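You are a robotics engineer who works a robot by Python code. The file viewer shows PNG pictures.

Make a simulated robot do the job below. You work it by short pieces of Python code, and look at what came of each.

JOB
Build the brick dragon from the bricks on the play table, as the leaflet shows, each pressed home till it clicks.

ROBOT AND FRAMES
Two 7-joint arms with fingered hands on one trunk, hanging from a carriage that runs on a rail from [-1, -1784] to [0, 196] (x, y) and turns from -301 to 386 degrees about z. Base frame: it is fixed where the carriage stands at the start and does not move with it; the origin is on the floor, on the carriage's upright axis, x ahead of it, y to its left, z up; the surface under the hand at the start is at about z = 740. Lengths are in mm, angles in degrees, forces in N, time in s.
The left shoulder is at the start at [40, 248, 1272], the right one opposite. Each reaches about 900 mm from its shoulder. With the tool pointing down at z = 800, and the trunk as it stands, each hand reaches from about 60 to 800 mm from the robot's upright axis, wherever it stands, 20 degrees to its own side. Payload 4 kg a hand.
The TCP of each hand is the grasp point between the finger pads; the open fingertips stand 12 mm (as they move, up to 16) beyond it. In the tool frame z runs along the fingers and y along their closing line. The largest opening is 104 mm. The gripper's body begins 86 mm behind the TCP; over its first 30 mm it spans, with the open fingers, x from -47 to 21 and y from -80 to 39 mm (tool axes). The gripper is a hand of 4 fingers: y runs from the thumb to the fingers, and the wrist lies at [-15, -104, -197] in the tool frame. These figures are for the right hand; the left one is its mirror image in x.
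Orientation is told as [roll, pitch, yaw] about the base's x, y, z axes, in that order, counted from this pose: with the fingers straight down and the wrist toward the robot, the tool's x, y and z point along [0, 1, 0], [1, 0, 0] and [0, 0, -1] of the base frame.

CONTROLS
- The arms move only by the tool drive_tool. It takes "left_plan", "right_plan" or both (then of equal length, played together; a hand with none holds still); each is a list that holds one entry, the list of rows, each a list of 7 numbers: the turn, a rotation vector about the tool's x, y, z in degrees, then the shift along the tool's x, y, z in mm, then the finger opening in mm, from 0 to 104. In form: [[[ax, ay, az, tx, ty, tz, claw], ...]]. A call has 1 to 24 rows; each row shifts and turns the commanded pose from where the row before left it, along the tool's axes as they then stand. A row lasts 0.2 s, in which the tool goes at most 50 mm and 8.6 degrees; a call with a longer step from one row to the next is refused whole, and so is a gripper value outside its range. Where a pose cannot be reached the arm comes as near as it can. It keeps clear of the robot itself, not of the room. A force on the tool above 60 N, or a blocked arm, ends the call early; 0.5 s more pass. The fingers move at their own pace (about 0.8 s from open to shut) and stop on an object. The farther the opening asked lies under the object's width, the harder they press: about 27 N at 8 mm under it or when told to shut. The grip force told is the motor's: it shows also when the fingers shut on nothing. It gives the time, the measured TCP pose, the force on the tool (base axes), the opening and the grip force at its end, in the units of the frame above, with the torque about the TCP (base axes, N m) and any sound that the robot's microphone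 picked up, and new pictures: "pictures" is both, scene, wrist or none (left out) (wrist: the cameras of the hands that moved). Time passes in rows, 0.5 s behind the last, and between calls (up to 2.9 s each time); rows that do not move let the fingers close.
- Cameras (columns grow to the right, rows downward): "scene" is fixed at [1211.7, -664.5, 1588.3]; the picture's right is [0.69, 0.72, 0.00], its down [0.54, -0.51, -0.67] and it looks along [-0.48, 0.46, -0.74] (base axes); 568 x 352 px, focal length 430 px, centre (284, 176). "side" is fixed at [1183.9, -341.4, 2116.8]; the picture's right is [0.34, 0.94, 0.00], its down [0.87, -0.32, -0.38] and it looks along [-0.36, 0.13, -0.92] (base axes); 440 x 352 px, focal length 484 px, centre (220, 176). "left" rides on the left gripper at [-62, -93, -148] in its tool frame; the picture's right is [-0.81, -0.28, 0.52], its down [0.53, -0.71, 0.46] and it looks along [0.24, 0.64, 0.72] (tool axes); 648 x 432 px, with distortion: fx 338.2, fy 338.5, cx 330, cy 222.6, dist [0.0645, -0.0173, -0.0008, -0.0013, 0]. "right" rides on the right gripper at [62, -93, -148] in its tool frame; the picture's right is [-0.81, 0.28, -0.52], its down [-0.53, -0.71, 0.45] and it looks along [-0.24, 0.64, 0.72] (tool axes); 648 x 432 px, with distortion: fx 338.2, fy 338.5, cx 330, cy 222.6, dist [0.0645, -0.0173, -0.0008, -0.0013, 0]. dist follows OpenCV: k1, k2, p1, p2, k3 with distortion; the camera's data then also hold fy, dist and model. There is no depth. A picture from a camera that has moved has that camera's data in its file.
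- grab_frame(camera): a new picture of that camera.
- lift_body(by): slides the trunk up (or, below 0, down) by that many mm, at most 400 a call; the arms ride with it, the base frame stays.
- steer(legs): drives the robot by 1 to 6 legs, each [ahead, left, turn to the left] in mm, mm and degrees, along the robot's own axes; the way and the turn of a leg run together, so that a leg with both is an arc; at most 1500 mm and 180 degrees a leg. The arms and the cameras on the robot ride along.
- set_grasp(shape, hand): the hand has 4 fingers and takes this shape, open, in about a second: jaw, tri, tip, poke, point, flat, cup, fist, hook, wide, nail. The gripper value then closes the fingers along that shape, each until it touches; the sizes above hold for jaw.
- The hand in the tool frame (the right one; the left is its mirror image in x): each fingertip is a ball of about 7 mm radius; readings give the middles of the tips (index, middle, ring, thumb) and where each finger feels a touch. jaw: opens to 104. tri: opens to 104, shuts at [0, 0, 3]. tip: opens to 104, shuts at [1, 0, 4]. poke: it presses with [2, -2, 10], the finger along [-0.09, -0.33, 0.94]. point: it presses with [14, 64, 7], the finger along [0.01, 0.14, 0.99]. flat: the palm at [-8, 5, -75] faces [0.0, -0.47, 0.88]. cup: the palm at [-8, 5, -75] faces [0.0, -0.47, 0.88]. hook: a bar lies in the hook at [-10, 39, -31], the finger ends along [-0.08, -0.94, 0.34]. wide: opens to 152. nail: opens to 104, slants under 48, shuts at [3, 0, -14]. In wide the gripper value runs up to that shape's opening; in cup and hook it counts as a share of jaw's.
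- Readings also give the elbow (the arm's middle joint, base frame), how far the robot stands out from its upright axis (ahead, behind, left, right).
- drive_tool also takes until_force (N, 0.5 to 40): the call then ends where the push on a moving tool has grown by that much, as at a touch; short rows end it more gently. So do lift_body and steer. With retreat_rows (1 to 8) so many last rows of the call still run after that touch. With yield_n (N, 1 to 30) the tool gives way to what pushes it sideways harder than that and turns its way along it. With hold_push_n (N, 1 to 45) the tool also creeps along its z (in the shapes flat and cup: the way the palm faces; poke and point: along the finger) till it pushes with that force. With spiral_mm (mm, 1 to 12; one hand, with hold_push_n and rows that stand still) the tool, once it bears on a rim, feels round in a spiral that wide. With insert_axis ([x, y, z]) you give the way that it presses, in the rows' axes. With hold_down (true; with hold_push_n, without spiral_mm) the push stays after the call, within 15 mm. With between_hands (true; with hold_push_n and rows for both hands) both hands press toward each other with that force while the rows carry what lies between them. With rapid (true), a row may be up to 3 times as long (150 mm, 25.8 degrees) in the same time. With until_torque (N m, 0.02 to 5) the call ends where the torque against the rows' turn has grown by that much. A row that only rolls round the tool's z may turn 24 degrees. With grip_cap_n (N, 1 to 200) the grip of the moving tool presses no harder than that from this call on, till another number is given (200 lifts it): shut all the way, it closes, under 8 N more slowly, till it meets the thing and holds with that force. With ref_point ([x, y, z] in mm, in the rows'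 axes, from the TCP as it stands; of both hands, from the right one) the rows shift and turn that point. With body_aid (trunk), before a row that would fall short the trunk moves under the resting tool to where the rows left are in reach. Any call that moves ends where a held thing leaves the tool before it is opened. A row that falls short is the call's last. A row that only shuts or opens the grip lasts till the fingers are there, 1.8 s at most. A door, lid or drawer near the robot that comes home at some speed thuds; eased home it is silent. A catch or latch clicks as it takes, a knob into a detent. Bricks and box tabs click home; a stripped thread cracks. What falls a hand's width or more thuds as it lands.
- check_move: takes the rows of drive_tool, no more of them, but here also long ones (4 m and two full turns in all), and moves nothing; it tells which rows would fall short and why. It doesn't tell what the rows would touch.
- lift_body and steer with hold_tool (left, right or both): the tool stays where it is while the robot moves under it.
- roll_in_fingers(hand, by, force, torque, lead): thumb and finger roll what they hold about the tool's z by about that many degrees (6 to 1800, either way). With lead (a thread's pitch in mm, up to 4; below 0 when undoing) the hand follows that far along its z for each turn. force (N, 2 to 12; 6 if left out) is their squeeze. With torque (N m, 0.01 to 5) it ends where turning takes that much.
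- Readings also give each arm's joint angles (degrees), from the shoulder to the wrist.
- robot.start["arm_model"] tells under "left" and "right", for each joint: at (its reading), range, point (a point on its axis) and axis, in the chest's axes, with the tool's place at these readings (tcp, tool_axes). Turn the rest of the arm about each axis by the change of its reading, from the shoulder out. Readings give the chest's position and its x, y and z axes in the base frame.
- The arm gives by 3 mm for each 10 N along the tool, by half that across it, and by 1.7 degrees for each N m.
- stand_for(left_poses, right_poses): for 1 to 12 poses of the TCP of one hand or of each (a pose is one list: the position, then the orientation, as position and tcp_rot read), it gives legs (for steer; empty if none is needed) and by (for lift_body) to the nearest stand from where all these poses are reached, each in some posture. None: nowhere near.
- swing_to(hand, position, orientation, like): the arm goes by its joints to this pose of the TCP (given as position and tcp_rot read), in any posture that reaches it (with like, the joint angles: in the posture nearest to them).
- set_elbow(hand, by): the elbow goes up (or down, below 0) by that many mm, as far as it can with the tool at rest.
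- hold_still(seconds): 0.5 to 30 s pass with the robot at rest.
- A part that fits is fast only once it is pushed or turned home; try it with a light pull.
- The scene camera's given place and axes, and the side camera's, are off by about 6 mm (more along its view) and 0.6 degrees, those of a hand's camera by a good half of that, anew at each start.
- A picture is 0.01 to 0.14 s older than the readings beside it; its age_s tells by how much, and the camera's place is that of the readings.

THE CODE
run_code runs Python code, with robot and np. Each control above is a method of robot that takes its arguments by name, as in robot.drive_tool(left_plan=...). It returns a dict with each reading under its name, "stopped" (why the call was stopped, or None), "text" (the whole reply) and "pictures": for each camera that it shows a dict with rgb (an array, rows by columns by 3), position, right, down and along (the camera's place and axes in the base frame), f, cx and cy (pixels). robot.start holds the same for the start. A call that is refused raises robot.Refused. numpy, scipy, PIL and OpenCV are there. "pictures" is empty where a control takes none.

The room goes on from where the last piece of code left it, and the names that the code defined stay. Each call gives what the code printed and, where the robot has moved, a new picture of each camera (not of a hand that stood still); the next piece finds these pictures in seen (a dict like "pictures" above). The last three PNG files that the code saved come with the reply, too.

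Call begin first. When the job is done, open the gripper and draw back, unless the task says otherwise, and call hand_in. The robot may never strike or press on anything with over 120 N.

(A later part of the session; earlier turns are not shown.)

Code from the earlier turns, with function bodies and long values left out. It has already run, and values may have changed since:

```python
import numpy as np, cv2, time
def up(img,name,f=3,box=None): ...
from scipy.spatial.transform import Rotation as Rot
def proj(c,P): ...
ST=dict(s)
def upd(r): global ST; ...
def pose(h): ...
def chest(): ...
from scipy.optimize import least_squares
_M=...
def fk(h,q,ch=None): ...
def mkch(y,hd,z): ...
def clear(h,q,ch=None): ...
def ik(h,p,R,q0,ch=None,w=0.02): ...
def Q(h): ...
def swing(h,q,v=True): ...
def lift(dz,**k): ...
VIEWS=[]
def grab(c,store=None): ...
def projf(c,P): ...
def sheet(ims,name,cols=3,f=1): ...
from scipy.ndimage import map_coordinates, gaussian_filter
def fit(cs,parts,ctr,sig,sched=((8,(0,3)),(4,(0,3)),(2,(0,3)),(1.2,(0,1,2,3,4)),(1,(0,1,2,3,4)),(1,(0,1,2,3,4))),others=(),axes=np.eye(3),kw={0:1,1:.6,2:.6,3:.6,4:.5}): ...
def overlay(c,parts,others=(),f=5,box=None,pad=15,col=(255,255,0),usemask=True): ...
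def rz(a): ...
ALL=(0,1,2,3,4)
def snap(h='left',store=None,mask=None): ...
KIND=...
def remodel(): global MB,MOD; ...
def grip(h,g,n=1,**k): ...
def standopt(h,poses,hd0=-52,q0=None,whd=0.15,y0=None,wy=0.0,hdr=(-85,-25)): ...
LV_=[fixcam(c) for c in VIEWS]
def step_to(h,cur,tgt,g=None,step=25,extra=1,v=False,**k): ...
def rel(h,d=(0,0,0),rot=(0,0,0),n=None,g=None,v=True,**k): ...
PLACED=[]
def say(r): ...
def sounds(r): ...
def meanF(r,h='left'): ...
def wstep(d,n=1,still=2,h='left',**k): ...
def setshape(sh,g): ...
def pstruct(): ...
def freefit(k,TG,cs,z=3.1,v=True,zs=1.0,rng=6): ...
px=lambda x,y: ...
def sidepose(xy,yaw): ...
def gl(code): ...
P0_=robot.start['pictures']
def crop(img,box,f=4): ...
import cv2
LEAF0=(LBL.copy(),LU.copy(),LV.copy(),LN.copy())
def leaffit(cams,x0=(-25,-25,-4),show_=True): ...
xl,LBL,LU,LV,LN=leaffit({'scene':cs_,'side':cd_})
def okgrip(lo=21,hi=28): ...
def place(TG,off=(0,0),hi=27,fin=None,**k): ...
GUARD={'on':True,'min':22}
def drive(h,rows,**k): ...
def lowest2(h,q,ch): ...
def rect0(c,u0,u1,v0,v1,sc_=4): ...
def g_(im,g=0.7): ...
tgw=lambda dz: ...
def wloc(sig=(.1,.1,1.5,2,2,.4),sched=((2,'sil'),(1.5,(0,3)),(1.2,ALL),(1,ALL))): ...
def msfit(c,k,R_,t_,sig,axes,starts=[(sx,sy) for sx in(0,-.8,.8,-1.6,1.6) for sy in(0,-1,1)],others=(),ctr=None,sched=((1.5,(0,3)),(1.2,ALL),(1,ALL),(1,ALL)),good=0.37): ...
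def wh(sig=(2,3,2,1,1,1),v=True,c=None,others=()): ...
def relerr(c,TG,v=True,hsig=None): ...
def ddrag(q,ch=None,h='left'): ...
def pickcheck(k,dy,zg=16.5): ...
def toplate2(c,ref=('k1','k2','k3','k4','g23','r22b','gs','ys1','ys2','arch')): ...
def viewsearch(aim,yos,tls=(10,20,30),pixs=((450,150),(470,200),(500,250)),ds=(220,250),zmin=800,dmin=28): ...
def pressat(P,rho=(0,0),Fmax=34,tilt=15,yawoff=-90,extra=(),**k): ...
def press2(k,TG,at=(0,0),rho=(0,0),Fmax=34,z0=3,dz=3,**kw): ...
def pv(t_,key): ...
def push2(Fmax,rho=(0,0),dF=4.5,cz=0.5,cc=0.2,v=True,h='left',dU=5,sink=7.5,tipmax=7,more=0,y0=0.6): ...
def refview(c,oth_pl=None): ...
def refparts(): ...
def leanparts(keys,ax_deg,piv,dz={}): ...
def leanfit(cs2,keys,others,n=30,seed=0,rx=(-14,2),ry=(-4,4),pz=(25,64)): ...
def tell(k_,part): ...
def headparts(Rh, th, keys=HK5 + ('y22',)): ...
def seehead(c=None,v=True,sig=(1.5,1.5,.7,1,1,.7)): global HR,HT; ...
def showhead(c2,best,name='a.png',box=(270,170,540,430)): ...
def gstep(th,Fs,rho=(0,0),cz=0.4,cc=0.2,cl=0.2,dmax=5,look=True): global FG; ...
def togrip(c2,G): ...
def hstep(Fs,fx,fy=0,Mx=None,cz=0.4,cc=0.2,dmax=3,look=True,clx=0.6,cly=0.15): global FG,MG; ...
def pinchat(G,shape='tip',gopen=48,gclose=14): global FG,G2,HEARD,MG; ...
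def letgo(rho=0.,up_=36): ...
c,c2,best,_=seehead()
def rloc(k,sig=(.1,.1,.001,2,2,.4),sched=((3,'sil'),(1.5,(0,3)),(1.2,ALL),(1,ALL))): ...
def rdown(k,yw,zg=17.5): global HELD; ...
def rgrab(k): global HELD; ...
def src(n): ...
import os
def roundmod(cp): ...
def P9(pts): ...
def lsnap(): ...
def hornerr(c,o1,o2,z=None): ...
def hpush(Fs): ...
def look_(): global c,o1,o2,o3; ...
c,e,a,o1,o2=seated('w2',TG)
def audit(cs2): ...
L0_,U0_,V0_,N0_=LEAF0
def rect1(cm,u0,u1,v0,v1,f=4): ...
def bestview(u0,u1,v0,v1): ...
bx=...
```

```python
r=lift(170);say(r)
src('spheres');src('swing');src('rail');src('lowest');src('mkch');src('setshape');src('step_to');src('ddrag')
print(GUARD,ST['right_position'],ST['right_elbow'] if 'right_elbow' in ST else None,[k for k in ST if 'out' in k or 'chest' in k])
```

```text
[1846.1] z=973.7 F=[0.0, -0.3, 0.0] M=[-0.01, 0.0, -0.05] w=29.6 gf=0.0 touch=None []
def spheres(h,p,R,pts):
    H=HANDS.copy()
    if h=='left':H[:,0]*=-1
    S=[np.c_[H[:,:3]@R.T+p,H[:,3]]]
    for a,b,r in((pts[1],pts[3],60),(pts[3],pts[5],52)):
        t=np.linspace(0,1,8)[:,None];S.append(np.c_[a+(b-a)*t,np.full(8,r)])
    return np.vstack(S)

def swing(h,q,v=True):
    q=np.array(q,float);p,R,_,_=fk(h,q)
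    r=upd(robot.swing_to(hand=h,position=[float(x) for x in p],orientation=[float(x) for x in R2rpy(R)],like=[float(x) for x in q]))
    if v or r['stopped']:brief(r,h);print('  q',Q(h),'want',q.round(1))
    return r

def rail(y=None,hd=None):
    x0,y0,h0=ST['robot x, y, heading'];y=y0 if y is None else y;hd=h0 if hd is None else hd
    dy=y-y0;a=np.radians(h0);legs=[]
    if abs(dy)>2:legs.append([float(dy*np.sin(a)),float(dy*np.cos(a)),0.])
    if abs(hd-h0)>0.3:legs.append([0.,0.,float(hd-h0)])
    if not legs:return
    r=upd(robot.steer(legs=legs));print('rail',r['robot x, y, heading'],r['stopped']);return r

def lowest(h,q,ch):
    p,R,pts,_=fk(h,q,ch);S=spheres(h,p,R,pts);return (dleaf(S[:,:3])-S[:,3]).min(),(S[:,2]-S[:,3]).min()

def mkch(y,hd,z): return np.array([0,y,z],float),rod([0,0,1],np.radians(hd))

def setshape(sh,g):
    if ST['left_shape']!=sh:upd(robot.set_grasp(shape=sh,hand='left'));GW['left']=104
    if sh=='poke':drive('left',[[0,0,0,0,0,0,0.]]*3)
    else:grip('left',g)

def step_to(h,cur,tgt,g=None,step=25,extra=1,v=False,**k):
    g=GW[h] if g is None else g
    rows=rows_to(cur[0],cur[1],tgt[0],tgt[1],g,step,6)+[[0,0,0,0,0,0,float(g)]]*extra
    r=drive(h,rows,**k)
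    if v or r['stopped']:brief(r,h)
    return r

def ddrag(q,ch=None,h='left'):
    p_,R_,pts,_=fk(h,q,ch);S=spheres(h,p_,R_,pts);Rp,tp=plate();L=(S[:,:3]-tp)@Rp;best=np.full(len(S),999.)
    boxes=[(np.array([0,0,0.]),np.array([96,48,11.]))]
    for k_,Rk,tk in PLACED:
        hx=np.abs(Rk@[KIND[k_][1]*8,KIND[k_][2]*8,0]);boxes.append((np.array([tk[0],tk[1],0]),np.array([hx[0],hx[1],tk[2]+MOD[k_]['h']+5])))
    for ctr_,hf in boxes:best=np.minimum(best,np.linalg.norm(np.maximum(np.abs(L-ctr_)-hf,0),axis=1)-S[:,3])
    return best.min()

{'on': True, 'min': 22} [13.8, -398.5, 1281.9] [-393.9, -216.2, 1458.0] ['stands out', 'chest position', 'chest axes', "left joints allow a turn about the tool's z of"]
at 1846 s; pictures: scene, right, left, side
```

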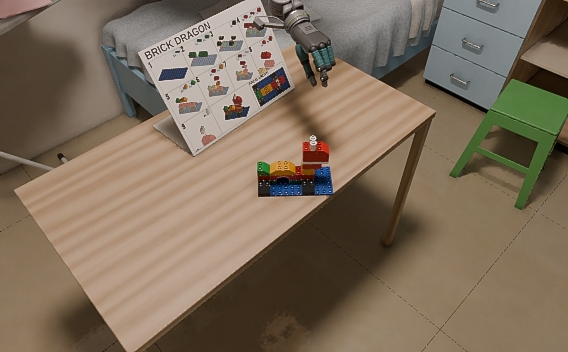

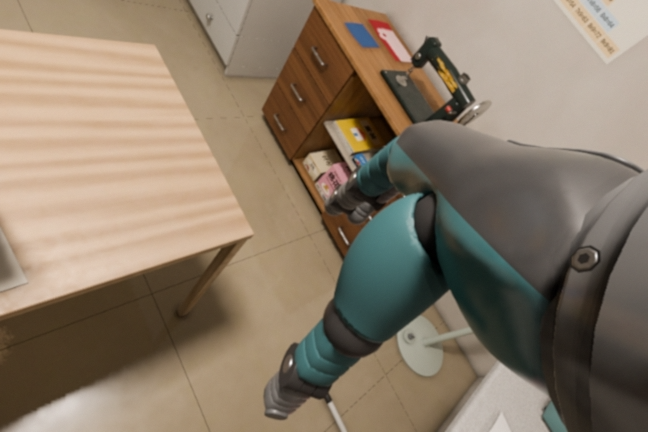

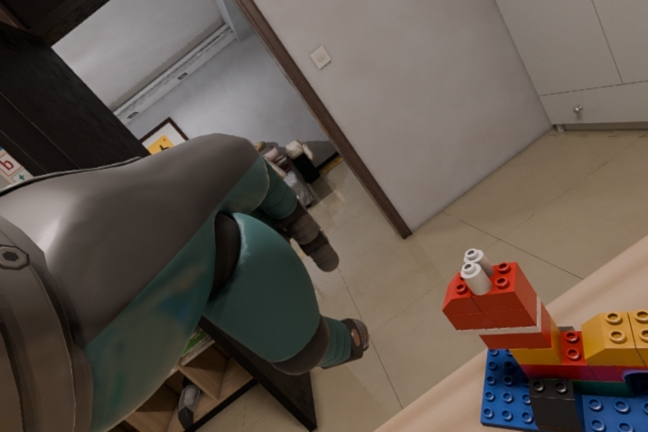

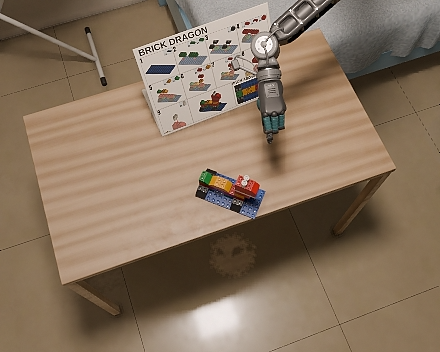

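```python
x_,LBL1,LU1,LV1,LN1=leaffit({'scene':grab('scene'),'side':grab('side')});print(LBL1,LU1,LBL,LU)
print(ST['stands out'],ST['chest position'],ST['robot x, y, heading'],_M['left']['rg'])
def lpose(B,U,V,N,u,v,sg=1):
    Rt=np.c_[np.cross(sg*N,-V),sg*N,-V];return B+u*U+v*V,Rot.from_matrix(Rt).as_matrix()
OPT=[]
for sg in(1,-1):
    for hd0 in(-52,-80):
        ps=[lpose(LBL,LU,LV,LN,205,305+60,sg),lpose(LBL,LU,LV,LN,205,305-20,sg),lpose(*LEAF0,205,305-20,sg)]
        y,hd,z,qs,cc=standopt('left',ps,hd0=hd0,hdr=(-95,-25));ch_=mkch(y,hd,z);p_,R_,pts,_=fk('left',qs[1],ch_)
        print(sg,hd0,round(y),round(hd),round(z),'cost',round(cc,1),qs.round(),'elbow',pts[3].round(),'wrist',pts[5].round(),'sh',pts[1].round());OPT.append((sg,y,hd,z,qs,cc))
```

```text
centre shift [-27.11 -22.54  -4.45] 35.25460748841356 corners [51.86 28.83 47.16 19.11]
[ 454.62 -271.89  742.  ] [-0.06  1.    0.  ] [ 455.14 -271.5   742.  ] [-0.06  1.    0.  ]
[594.0, 94.0, 473.0, 638.0] [-0.3, 185.9, 1541.6] [0.8, 185.2, -53.2] [[ -66.  170.]
 [ -23.  147.]
 [-147.  147.]
 [   2.  144.]
 [-164.  164.]
 [-115.  115.]
 [-172.  172.]]
1 -52 16 -32 1600 cost 39.4 [[-19.   6. -58.  91. -79. -91. 105.]
 [-10.   7. -60.  77. -72. -88. 115.]
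 [-10.   8. -57.  78. -70. -88. 115.]] elbow [ 137.  236. 1277.] wrist [ 111.  -72. 1107.] sh [ 166.  205. 1600.]
1 -80 11 -51 1600 cost 49.4 [[-32.   1. -42.  97. -86. -91. 110.]
 [-24.   4. -40.  83. -79. -88. 119.]
 [-24.   5. -37.  85. -77. -88. 119.]] elbow [ 150.  225. 1294.] wrist [ 111.  -72. 1107.] sh [ 218.  136. 1600.]
-1 -52 185 -48 1600 cost 21.6 [[ 18.  10. -55.  89.  27. -90. -75.]
 [ 19.  10. -54.  76.  28. -79. -82.]
 [ 18.  13. -51.  78.  29. -79. -81.]] elbow [ 315.  250. 1299.] wrist [ 293.  -91. 1212.] sh [ 212.  321. 1600.]
-1 -80 185 -56 1600 cost 30.6 [[ 14.  16. -50.  95.  27. -90. -71.]
 [ 14.  16. -49.  82.  28. -79. -78.]
 [ 13.  19. -46.  85.  30. -79. -77.]] elbow [ 338.  248. 1296.] wrist [ 293.  -91. 1212.] sh [ 228.  292. 1600.]
at 1846 s; pictures: none, as the robot has not moved
```

```python
LBL,LU,LV,LN=LBL1,LU1,LV1,LN1
r=lift(1598-ST['chest position'][2]);say(r);print(ST['chest position'])
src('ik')
ch_=chest();qa=Q('left');pp,Rt=lpose(LBL,LU,LV,LN,205,305+85,-1)
o_=ik('left',pp,Rt,OPT[2][4][0]);print(o_)
```

```text
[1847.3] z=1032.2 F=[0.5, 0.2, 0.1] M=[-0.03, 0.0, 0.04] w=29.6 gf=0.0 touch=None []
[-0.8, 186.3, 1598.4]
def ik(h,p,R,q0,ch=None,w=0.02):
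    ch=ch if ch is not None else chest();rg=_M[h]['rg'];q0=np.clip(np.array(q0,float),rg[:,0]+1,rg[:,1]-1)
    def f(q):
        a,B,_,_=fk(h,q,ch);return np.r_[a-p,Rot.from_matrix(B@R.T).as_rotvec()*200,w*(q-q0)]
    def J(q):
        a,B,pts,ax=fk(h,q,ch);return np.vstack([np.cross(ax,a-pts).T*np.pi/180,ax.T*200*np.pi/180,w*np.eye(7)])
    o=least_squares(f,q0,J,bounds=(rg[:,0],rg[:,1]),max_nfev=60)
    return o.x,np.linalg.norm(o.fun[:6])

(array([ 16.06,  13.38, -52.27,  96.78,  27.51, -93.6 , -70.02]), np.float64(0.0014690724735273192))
at 1847 s; pictures: scene, right, left, side
```

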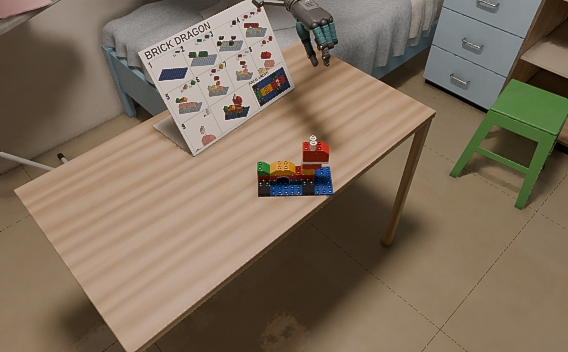

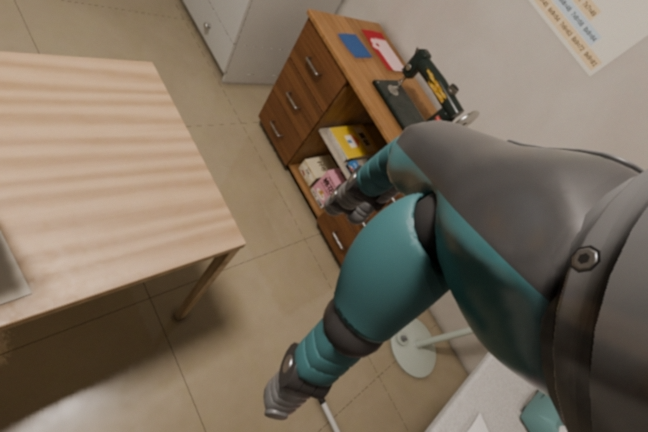

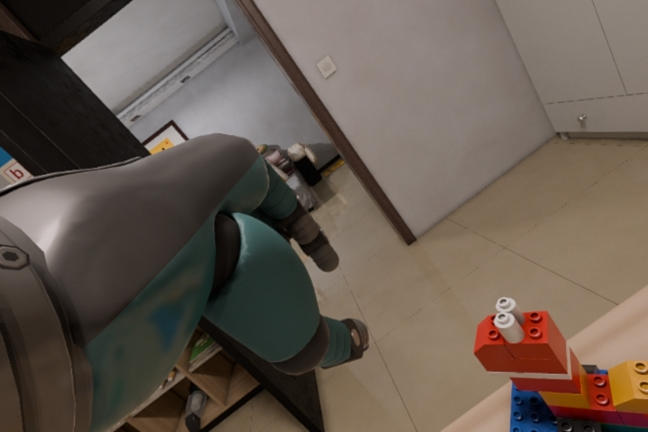

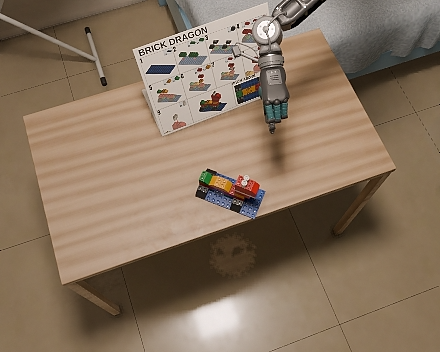

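```python
qb=o_[0];qa=Q('left');qm=np.array([28,25,-45,100,0,-75,-10.])
def pathchk(qs_):
    for q0_,q1_ in zip(qs_[:-1],qs_[1:]):
        for t_ in np.linspace(0,1,6):
            q=q0_+(q1_-q0_)*t_;p_,R_,pts,_=fk('left',q,ch_);print(q.round(),p_.round(),'leaf',round(clear('left',q,ch_)[0]),'dragon',round(ddrag(q,ch_)))
pathchk([qa,qm,qb])
```

```text
[ 10.  30. -37.  72. -45. -57. 105.] [ 661.  -24. 1031.] leaf 190 dragon 157
[ 14.  29. -39.  77. -36. -61.  82.] [ 636.  -64. 1060.] leaf 198 dragon 177
[ 17.  28. -40.  83. -27. -64.  59.] [ 605.  -99. 1093.] leaf 196 dragon 215
[ 21.  27. -42.  89. -18. -68.  36.] [ 570. -131. 1130.] leaf 208 dragon 266
[ 24.  26. -43.  94.  -9. -71.  13.] [ 532. -159. 1172.] leaf 236 dragon 326
[ 28.  25. -45. 100.   0. -75. -10.] [ 492. -182. 1216.] leaf 263 dragon 387
[ 28.  25. -45. 100.   0. -75. -10.] [ 492. -182. 1216.] leaf 263 dragon 387
[ 26.  23. -46.  99.   6. -79. -22.] [ 447. -164. 1176.] leaf 196 dragon 383
[ 23.  20. -48.  99.  11. -82. -34.] [ 400. -145. 1143.] leaf 134 dragon 387
[ 21.  18. -49.  98.  17. -86. -46.] [ 350. -124. 1115.] leaf 83 dragon 404
[ 18.  16. -51.  97.  22. -90. -58.] [ 300. -102. 1095.] leaf 59 dragon 432
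[ 16.  13. -52.  97.  28. -94. -70.] [ 248.  -79. 1080.] leaf 80 dragon 459
at 1847 s; pictures: none, as the robot has not moved
```

```python
pp,Rt=lpose(LBL,LU,LV,LN,205,305+140,-1);qc,er=ik('left',pp,Rt,qb);print(qc,er)
assert min(clear('left',qm+(qc-qm)*t_,ch_)[0] for t_ in np.linspace(0,1,15))>85
r=swing('left',qm);assert not r['stopped'] and np.abs(Q('left')-qm).max()<12
setshape('jaw',64)
r=swing('left',qc);print(ST['chest position'])
def leafover(c,f=2,LF=None):
    B,U,V,N=LF or (LBL,LU,LV,LN);t_=np.linspace(0,1,40)[:,None]
    P=np.vstack([B+410*U*t_,B+305*V+410*U*t_,B+305*V*t_,B+410*U+305*V*t_]);P=P[(P-c['position'])@np.array(c['along'])>30]
    uv=projf(c,P) if 'tR' in c else proj(c,P);im=cv2.resize(g_(c['rgb'],.8),None,fx=f,fy=f,interpolation=cv2.INTER_CUBIC)
    for p_ in (uv+0.5)*f-0.5:
        if np.abs(p_).max()<5000:cv2.circle(im,(int(round(p_[0]*8)),int(round(p_[1]*8))),12,(255,0,255),-1,cv2.LINE_AA,3)
    return im
cL1=lsnap();up(leafover(cL1),'a.png',1)
```

```text
[  16.84   11.    -53.    102.97   27.15 -101.01  -65.7 ] 0.0012094888261599856
[1850.2] left p=[493.0, -182.9, 1215.8] rot=[41.8, 10.8, -92.5] F=[0.6, -0.2, -0.3] M=[-0.03, -0.03, -0.03] w=29.6 gf=0.1 stop=None
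  q [ 27.6  24.8 -44.6 100.2  -0.2 -74.9 -10.4] want [ 28.  25. -45. 100.   0. -75. -10.]
[1854.0] left p=[219.8, -79.7, 1129.1] rot=[-0.1, 29.9, -177.0] F=[-0.4, -0.6, 0.3] M=[0.01, 0.04, 0.0] w=64.0 gf=0.0 stop=None
  q [  17.7   11.6  -54.1  103.    28.3 -100.6  -64.8] want [  16.8   11.   -53.   103.    27.1 -101.   -65.7]
[-0.7, 186.2, 1598.7]
Traceback (most recent call last):
  File "code215", line 13, in <module>
    cL1=lsnap();up(leafover(cL1),'a.png',1)
  File "code187", line 17, in lsnap
    return snap('left',mask=mask_for(ST['left_shape'],ST['left_gripper_width']))
                            ~~~~~~~~^^^^^^^^^^^^^^^^^^^^^^^^^^^^^^^^^^^^^^^^^^^
  File "code31", line 50, in mask_for
    def mask_for(sh,g): return MASK[sh,min((104,70,50,40,32,16,0),key=lambda a:abs(a-g))]
                               ~~~~^^^^^^^^^^^^^^^^^^^^^^^^^^^^^^^^^^^^^^^^^^^^^^^^^^^^^^
KeyError: ('jaw', 70)
at 1854 s; pictures: scene, left, side
```

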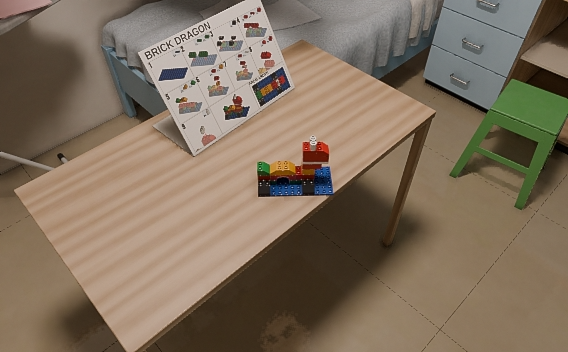

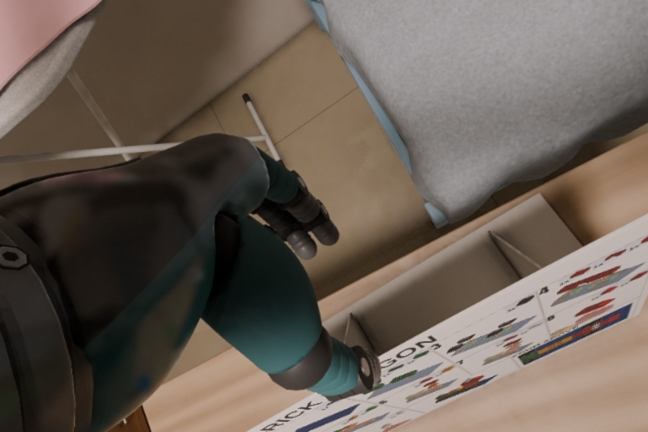

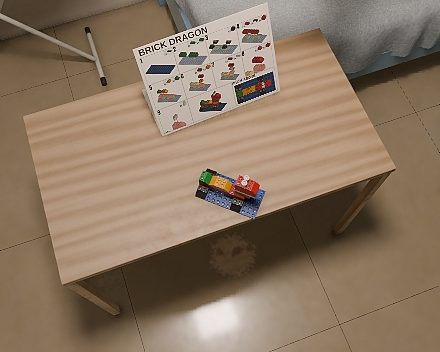

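```python
cL1=snap('left');GUARD['on']=False
r=step_to('left',pose('left'),lpose(LBL,LU,LV,LN,205,305+45,-1),until_force=3,step=20);say(r)
cL2=snap('left')
up(leafover(cL1),'a.png',1);up(leafover(cL2),'b.png',1)
```

```text
[1858.4] z=1042.1 F=[0.5, -0.3, -0.6] M=[-0.01, 0.0, 0.02] w=64.0 gf=0.1 touch=None []
at 1858 s; pictures: scene, left, side, a.png, b.png
```

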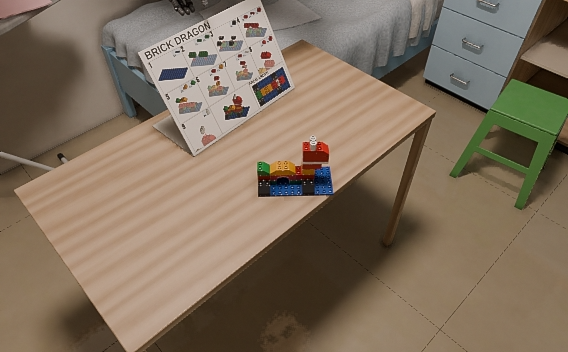

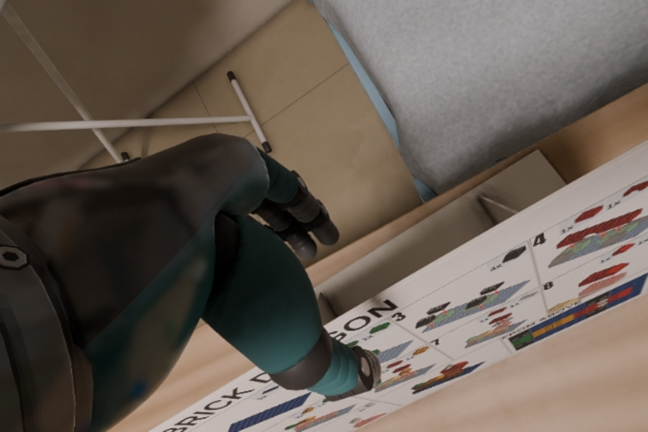

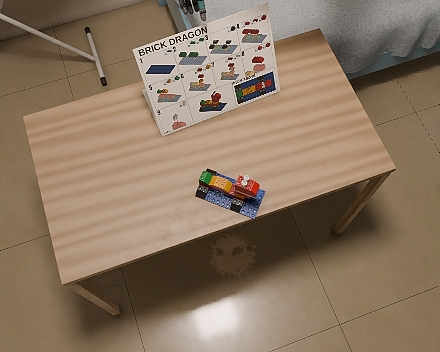

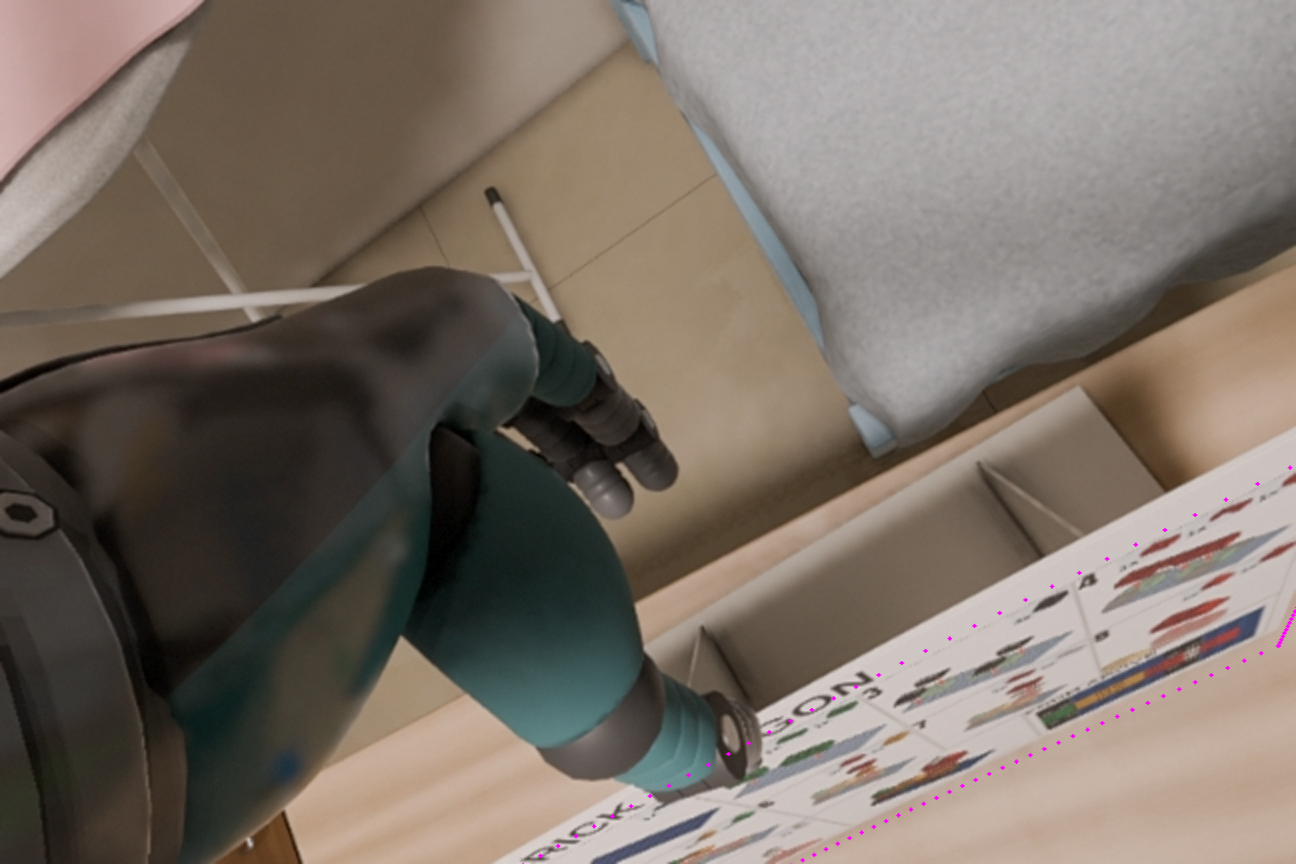

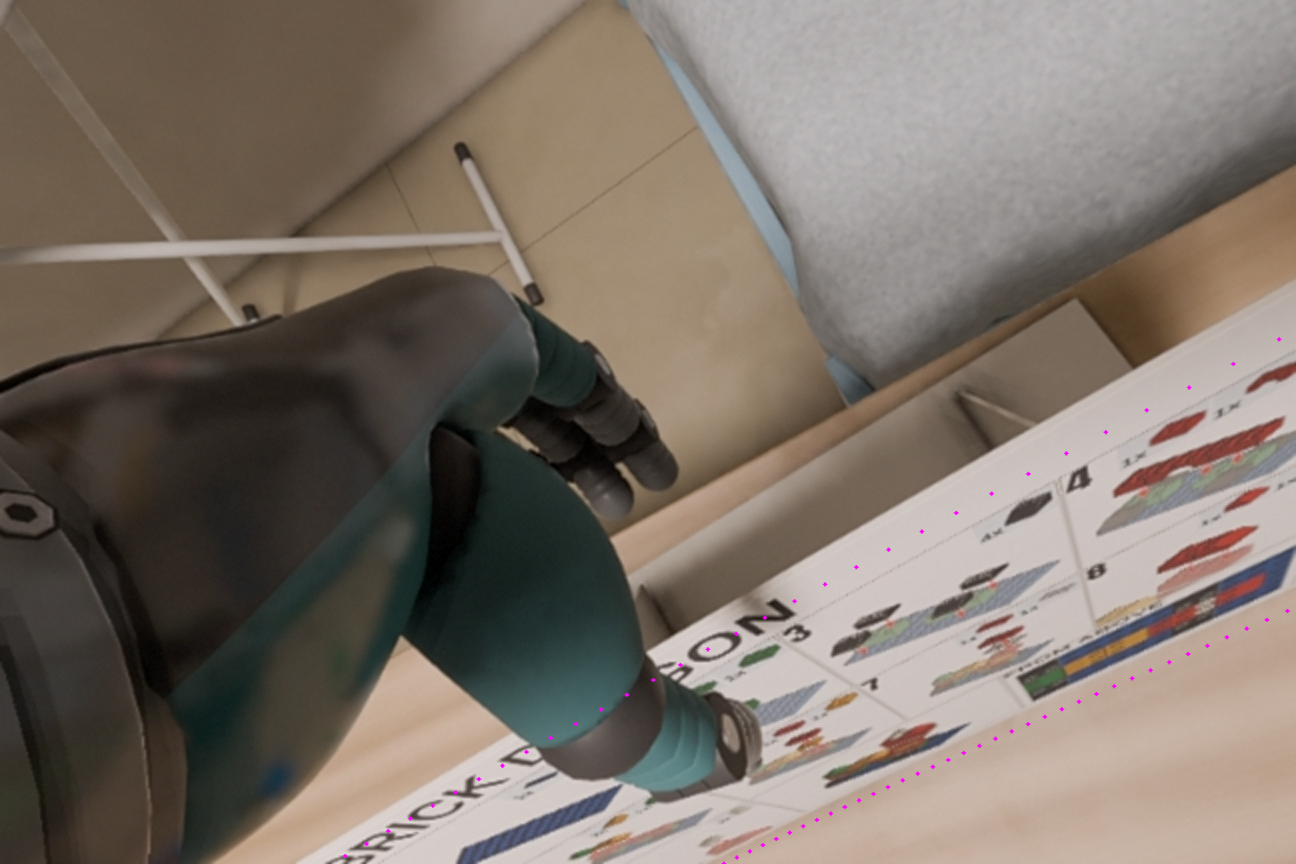

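```python
def edgepts(c,guess):
    g=np.array(guess,float)/2;xs=np.r_[np.arange(g[0,0]+8,g[0,0]+45,4),np.arange(395,560,6)];pf=np.polyfit(g[:,0],g[:,1],2);gr=gaussian_filter(c['rgb'].astype(float).mean(2),.6);out=[]
    for x in xs:
        ys=np.polyval(pf,x)+np.arange(-4,4.01,.1);v=map_coordinates(gr,[ys,np.full(len(ys),x)],order=3,mode='nearest');d=np.gradient(v);out.append((x,ys[d.argmax()]))
    return np.array(out)
E1=edgepts(cL1,[(497,863),(760,712),(1165,493),(1295,430)]);E2=edgepts(cL2,[(300,863),(665,640),(1135,368),(1295,280)])
def eres(x):
    us=np.linspace(20,420,120)[:,None];P=LBL+us*LU+x[0]*LV+(x[1]+x[2]*(us-205)/200)*LN;out=[]
    for c_,E in((cL1,E1),(cL2,E2)):
        uv=projf(c_,P);i=np.argsort(uv[:,0]);out.append(np.interp(E[:,0],uv[i,0],uv[i,1])-E[:,1])
    return np.concatenate(out)
o=least_squares(eres,[305,-5,0.],loss='cauchy',f_scale=.5);print(o.x,np.median(np.abs(o.fun)),np.sqrt(np.diag(np.linalg.inv(o.jac.T@o.jac))))
print(ST['left_fingertips']);up(crop(g_(cL2['rgb'],1.2),(480,130,648,260),7),'a.png',1)
```

```text
[307.56  -8.64  -2.57] 0.16519853670276063 [1.15 0.52 0.28]
[[-5.8, 39.3, 4.0], [11.2, 39.2, 4.3], [26.7, 39.9, 0.1], [-0.7, -39.3, 3.0]]
at 1858 s; pictures: a.png
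```

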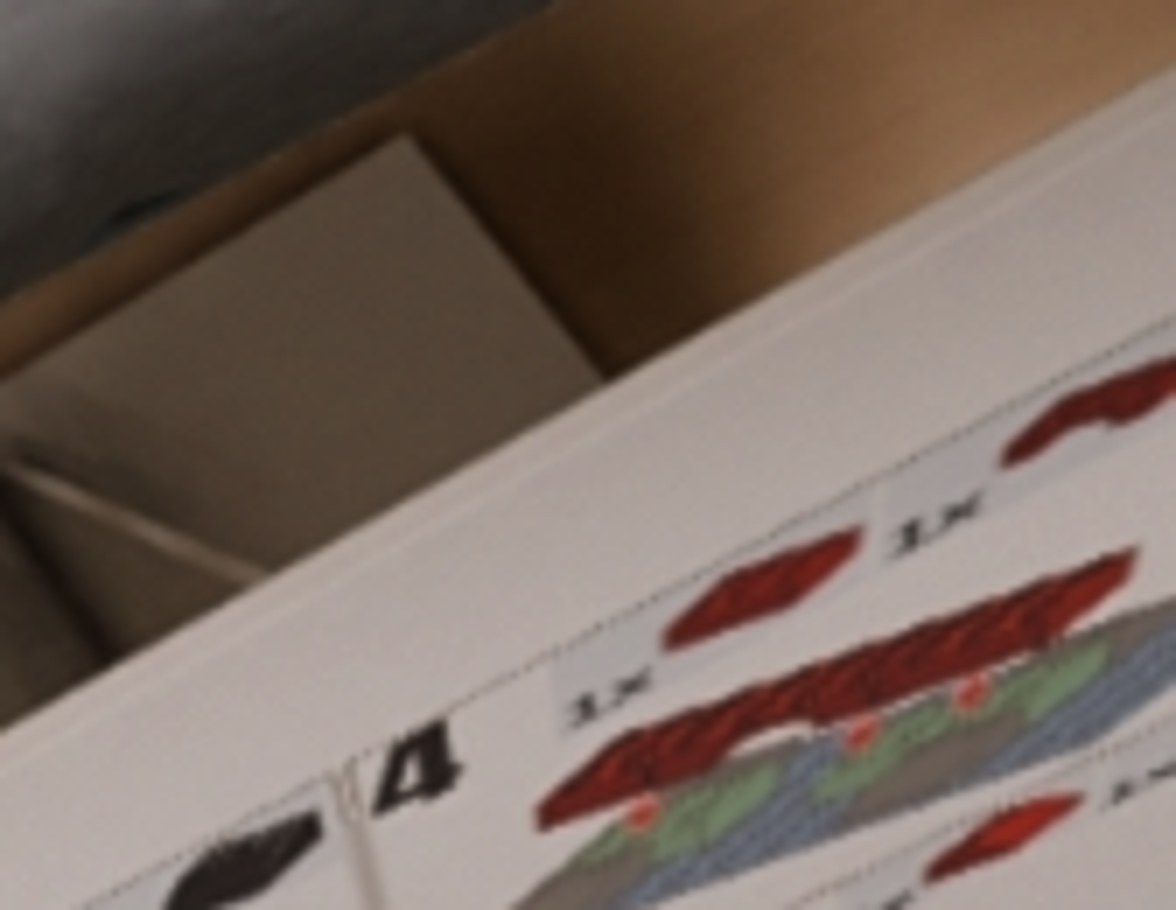

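```python
def lp2(LF,v_):
    B,U,V,N=LF;p_,Rt=lpose(B,U,V,N,205,v_,-1);return p_-6.8*N,rz(0.7)@Rt
LFN=(LBL,LU,LV,LN)
r=step_to('left',pose('left'),lp2(LFN,325),until_force=2.5,step=15);assert not r['stopped']
r=step_to('left',pose('left'),lp2(LFN,286),until_force=2.5,step=12);say(r);assert not r['stopped']
for g_w in(30,14):r=grip('left',g_w,2,grip_cap_n=14);say(r)
cL3=snap('left');up(crop(g_(cL3['rgb'],.8),(220,180,460,400),4),'a.png',1)
```

```text
[1861.7] z=988.0 F=[-0.6, 0.0, 0.2] M=[0.0, 0.0, -0.01] w=64.0 gf=0.0 touch=None []
  [1863.3] z=988.2 F=[-0.1, -0.5, 0.6] M=[-0.02, 0.01, 0.0] w=28.7 gf=0.0 touch=None []
  [1864.6] z=988.2 F=[0.3, -0.3, 0.8] M=[0.02, -0.02, 0.0] w=14.3 gf=0.1 touch=None []
at 1865 s; pictures: scene, left, side, a.png
```

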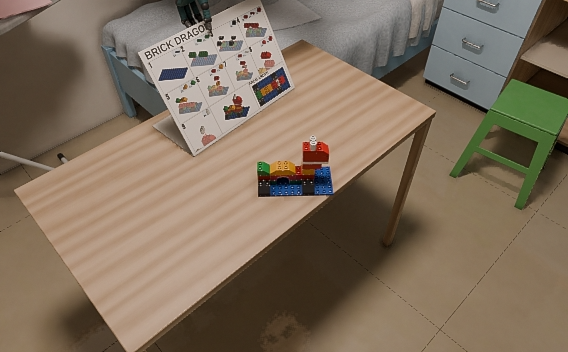

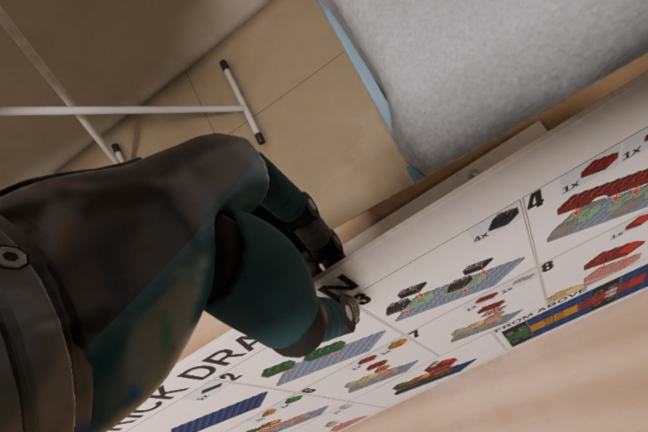

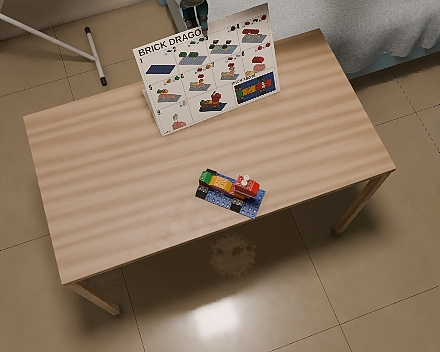

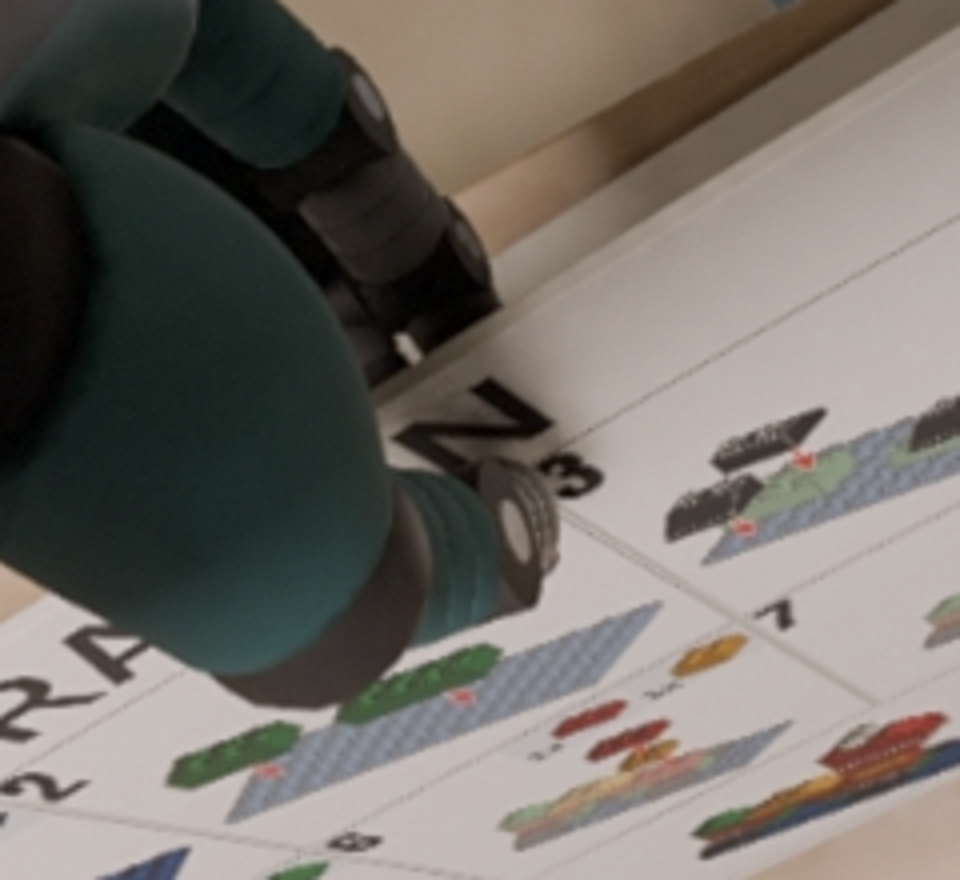

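```python
r=grip('left',0,3,grip_cap_n=14);say(r);print(meanF(r))
pA,RA=pose('left');pa0,Ra0=lp2(LFN,286);pb0,Rb0=lp2(LEAF0,286);dP=pb0-pa0;dY=-x_[2];print(dP,dY)
def slide(f0,f1):
    r=step_to('left',(pA+dP*f0,rz(dY*f0)@RA),(pA+dP*f1,rz(dY*f1)@RA),step=3,extra=2,until_force=7);say(r);print('  at',pose('left')[0]-pA,meanF(r));return r
r=slide(0,.3)
leaffit({'scene':grab('scene'),'side':grab('side')},x0=(-19,-16,-3));
```

```text
[1866.0] z=988.0 F=[-0.2, 0.0, -0.5] M=[0.02, 0.02, -0.05] w=0.1 gf=13.9 touch=[[-6.1, 2.1, 3.3], [11.9, 2.1, 2.9], [28.1, 2.5, 0.0], [-0.5, -1.5, 3.5]] []
[-0.2  -0.05 -0.14]
[27.68 16.82  0.  ] 4.45045090986578
  [1867.6] z=988.3 F=[-0.8, -0.1, 0.4] M=[0.05, 0.0, -0.06] w=0.1 gf=14.1 touch=[[-4.8, 2.8, 4.3], [9.9, 1.4, 2.5], [27.6, 1.7, -0.3], [-0.2, -1.2, 3.4]] []
  at [6.1 6.2 0.3] [ 0.06 -0.25  0.03]
centre shift [-19.83 -15.79  -3.06] 25.345841637423444 corners [36.83 20.42 33.72 14.07]
at 1868 s; pictures: scene, left, side
```

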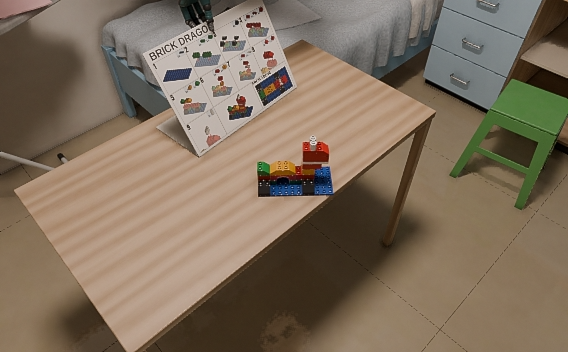

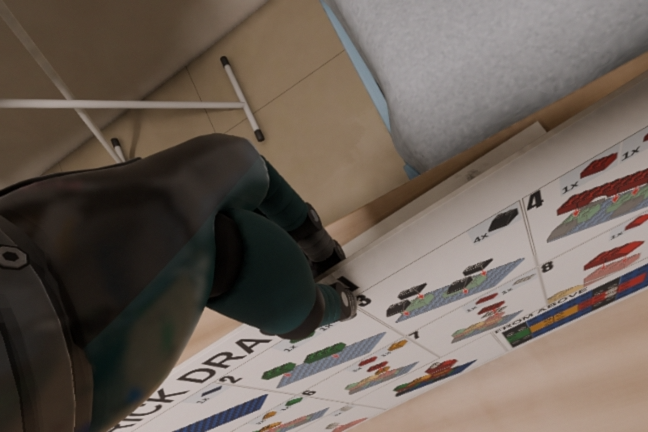

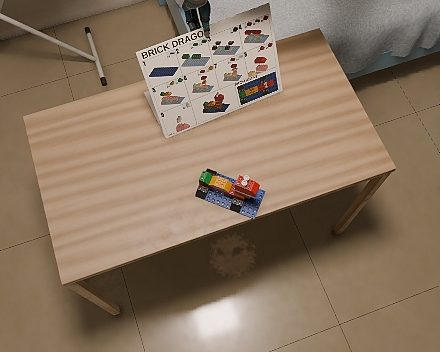

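```python
r=slide(.3,1.02);assert not r['stopped']
x2_,*LF2=leaffit({'scene':grab('scene'),'side':grab('side')},x0=(-1,-1,0))
if np.hypot(*x2_[:2])<6:
    for g_w in(14,50):r=grip('left',g_w,2);say(r)
    r=rel('left',(0,0,-50),until_force=3,n=4);assert not r['stopped']
    r=rel('left',(0,0,-110),n=5)
    x2_,*LF2=leaffit({'scene':grab('scene'),'side':grab('side')},x0=(-1,-1,0));LBL,LU,LV,LN=LF2;GUARD['on']=True
```

```text
[1869.8] z=988.9 F=[-0.2, 0.1, -0.8] M=[0.02, 0.03, -0.08] w=0.1 gf=14.1 touch=[[-4.7, 0.8, 3.8], [10.6, 1.7, 4.2], [28.2, 2.7, 0.7], [0.2, -1.0, 3.2]] []
  at [26.9 18.8  0.9] [-0.69 -0.85  0.52]
centre shift [ 0.75 -0.29  0.01] 0.8013398492645525 corners [0.83 0.76 0.84 0.78]
  [1871.0] z=988.8 F=[0.3, 0.0, 0.4] M=[0.0, -0.01, 0.0] w=12.0 gf=0.0 touch=None []
  [1872.2] z=988.9 F=[1.1, 0.5, 0.3] M=[0.03, -0.02, 0.04] w=48.0 gf=0.1 touch=None []
[1874.7] left p=[296.8, -62.8, 1033.4] rot=[0.1, 29.7, -171.3] F=[-0.4, 0.6, -0.2] M=[0.0, 0.01, 0.0] w=48.0 gf=0.0 stop=None
[1876.2] left p=[244.6, -72.7, 1125.9] rot=[0.1, 29.8, -171.3] F=[0.1, 0.2, 0.0] M=[-0.03, -0.01, -0.02] w=48.0 gf=0.1 stop=None
centre shift [ 0.75 -0.26  0.  ] 0.7980778218064342 corners [0.8  0.79 0.81 0.79]
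at 1876 s; pictures: scene, left, side
```

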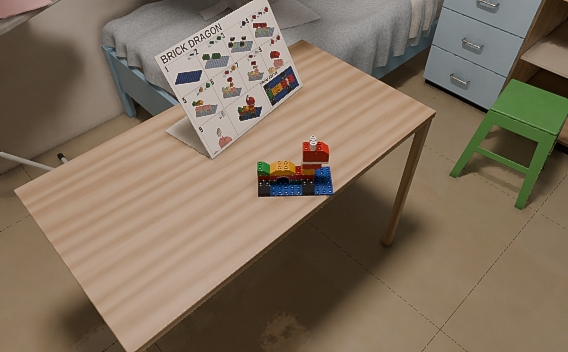

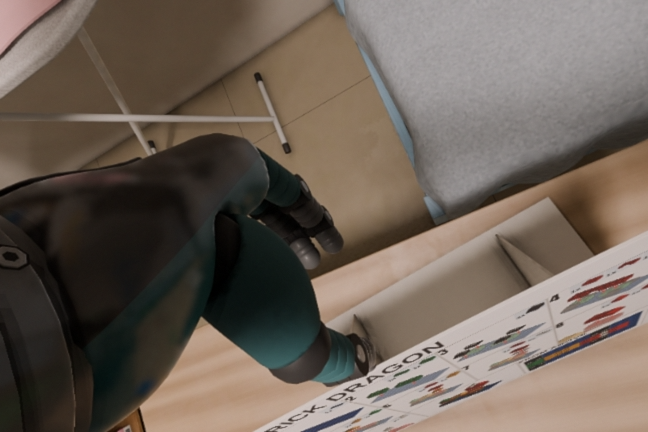

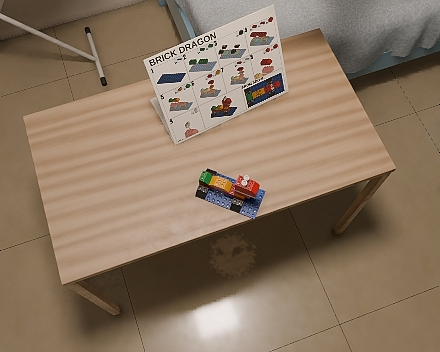

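```python
r=wstep((0,0,60),n=3);r=grip('left',104,3,grip_cap_n=200);say(r)
r=upd(robot.hold_still(seconds=3));print(sounds(r),ST['left_position'],ST['right_position'],ST['left_gripper_width'],ST['right_gripper_width'])
sc,sd=grab('scene'),grab('side')
sheet([P0_['scene']['rgb'],sc['rgb']],'a.png',2,1)
sheet([crop(g_(sc['rgb'],.8),(245,120,345,210),7),crop(g_(sd['rgb'],.8),(180,145,280,235),7)],'b.png',2)
sheet([P0_['side']['rgb'],sd['rgb']],'c.png',2,1)
```

```text
[1882.9] z=1187.5 F=[-0.3, 0.4, 0.0] M=[0.05, 0.01, 0.03] w=96.4 gf=0.0 touch=None []
[] [242.8, -71.6, 1187.5] [13.9, -397.9, 1339.0] 96.4 102.8
at 1886 s; pictures: scene, left, side, a.png, b.png, c.png
```

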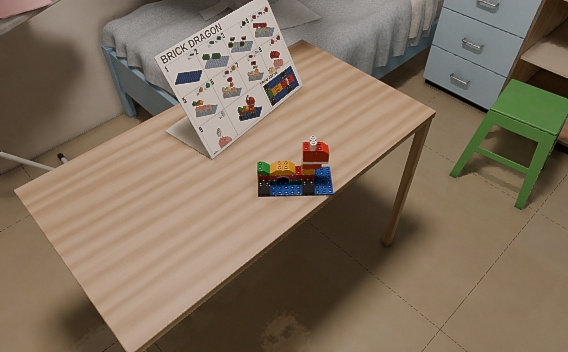

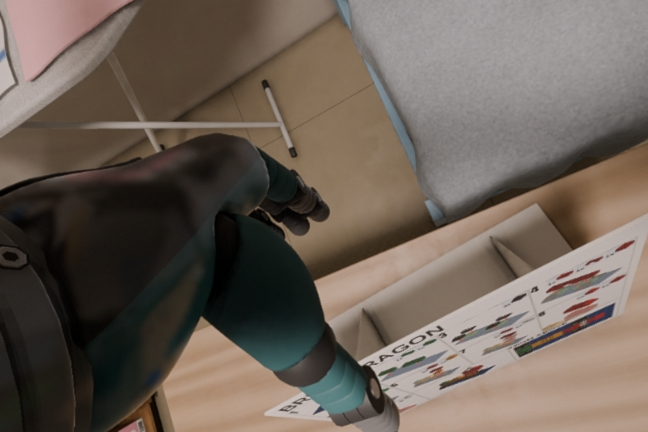

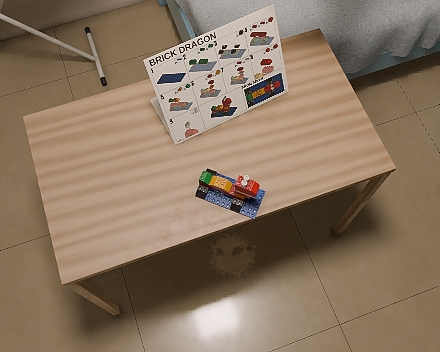

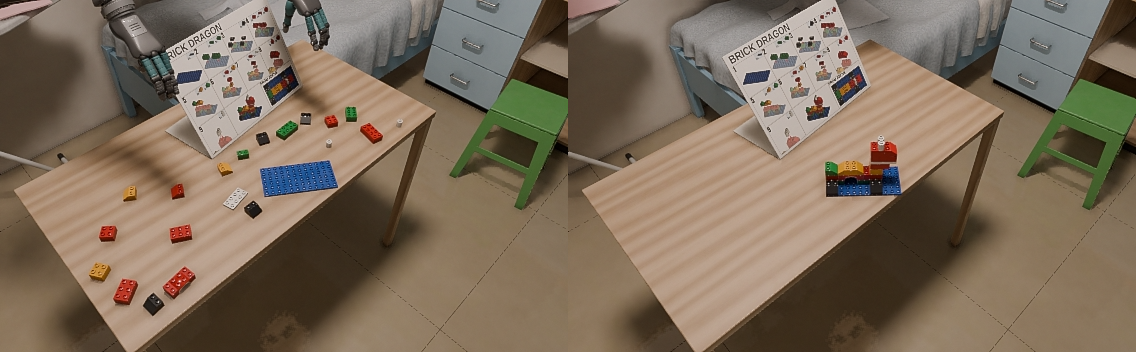

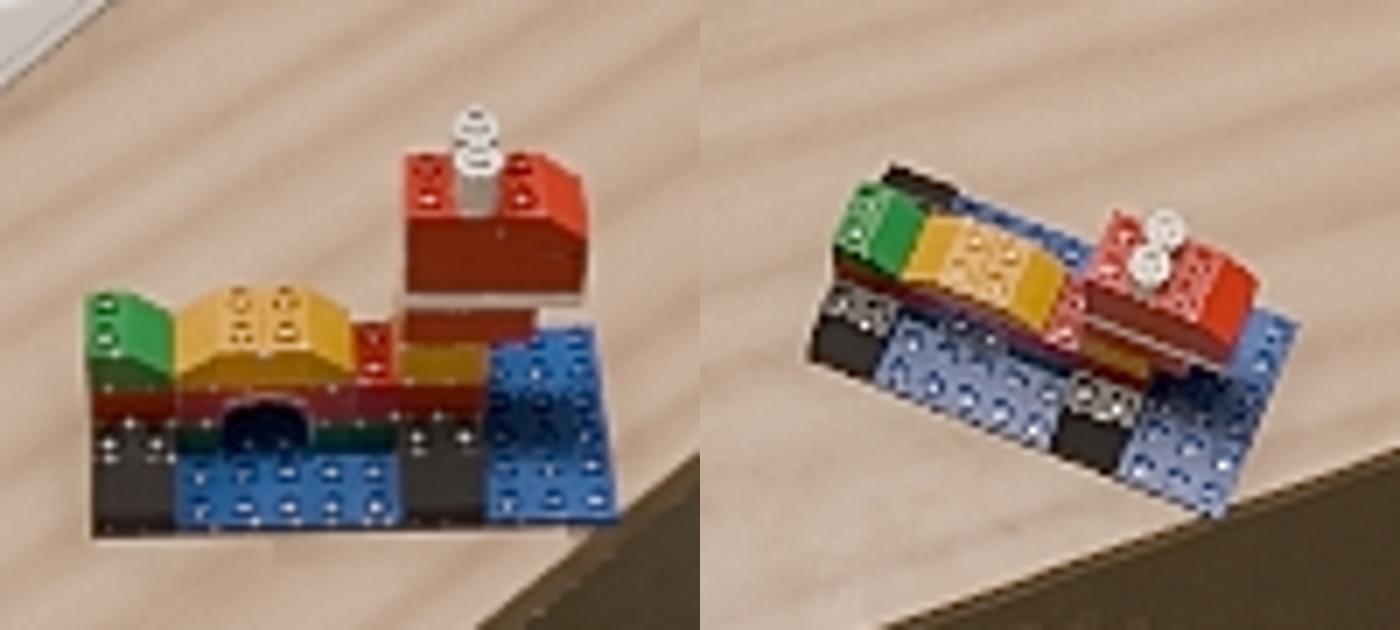

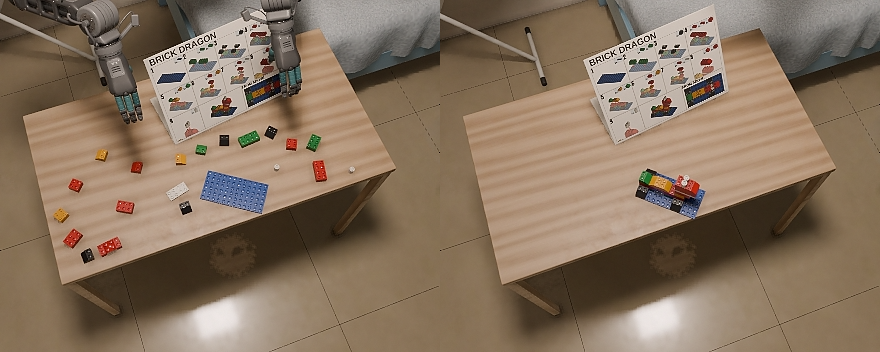

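Request:
hand_in()

```text
Handed in.
```

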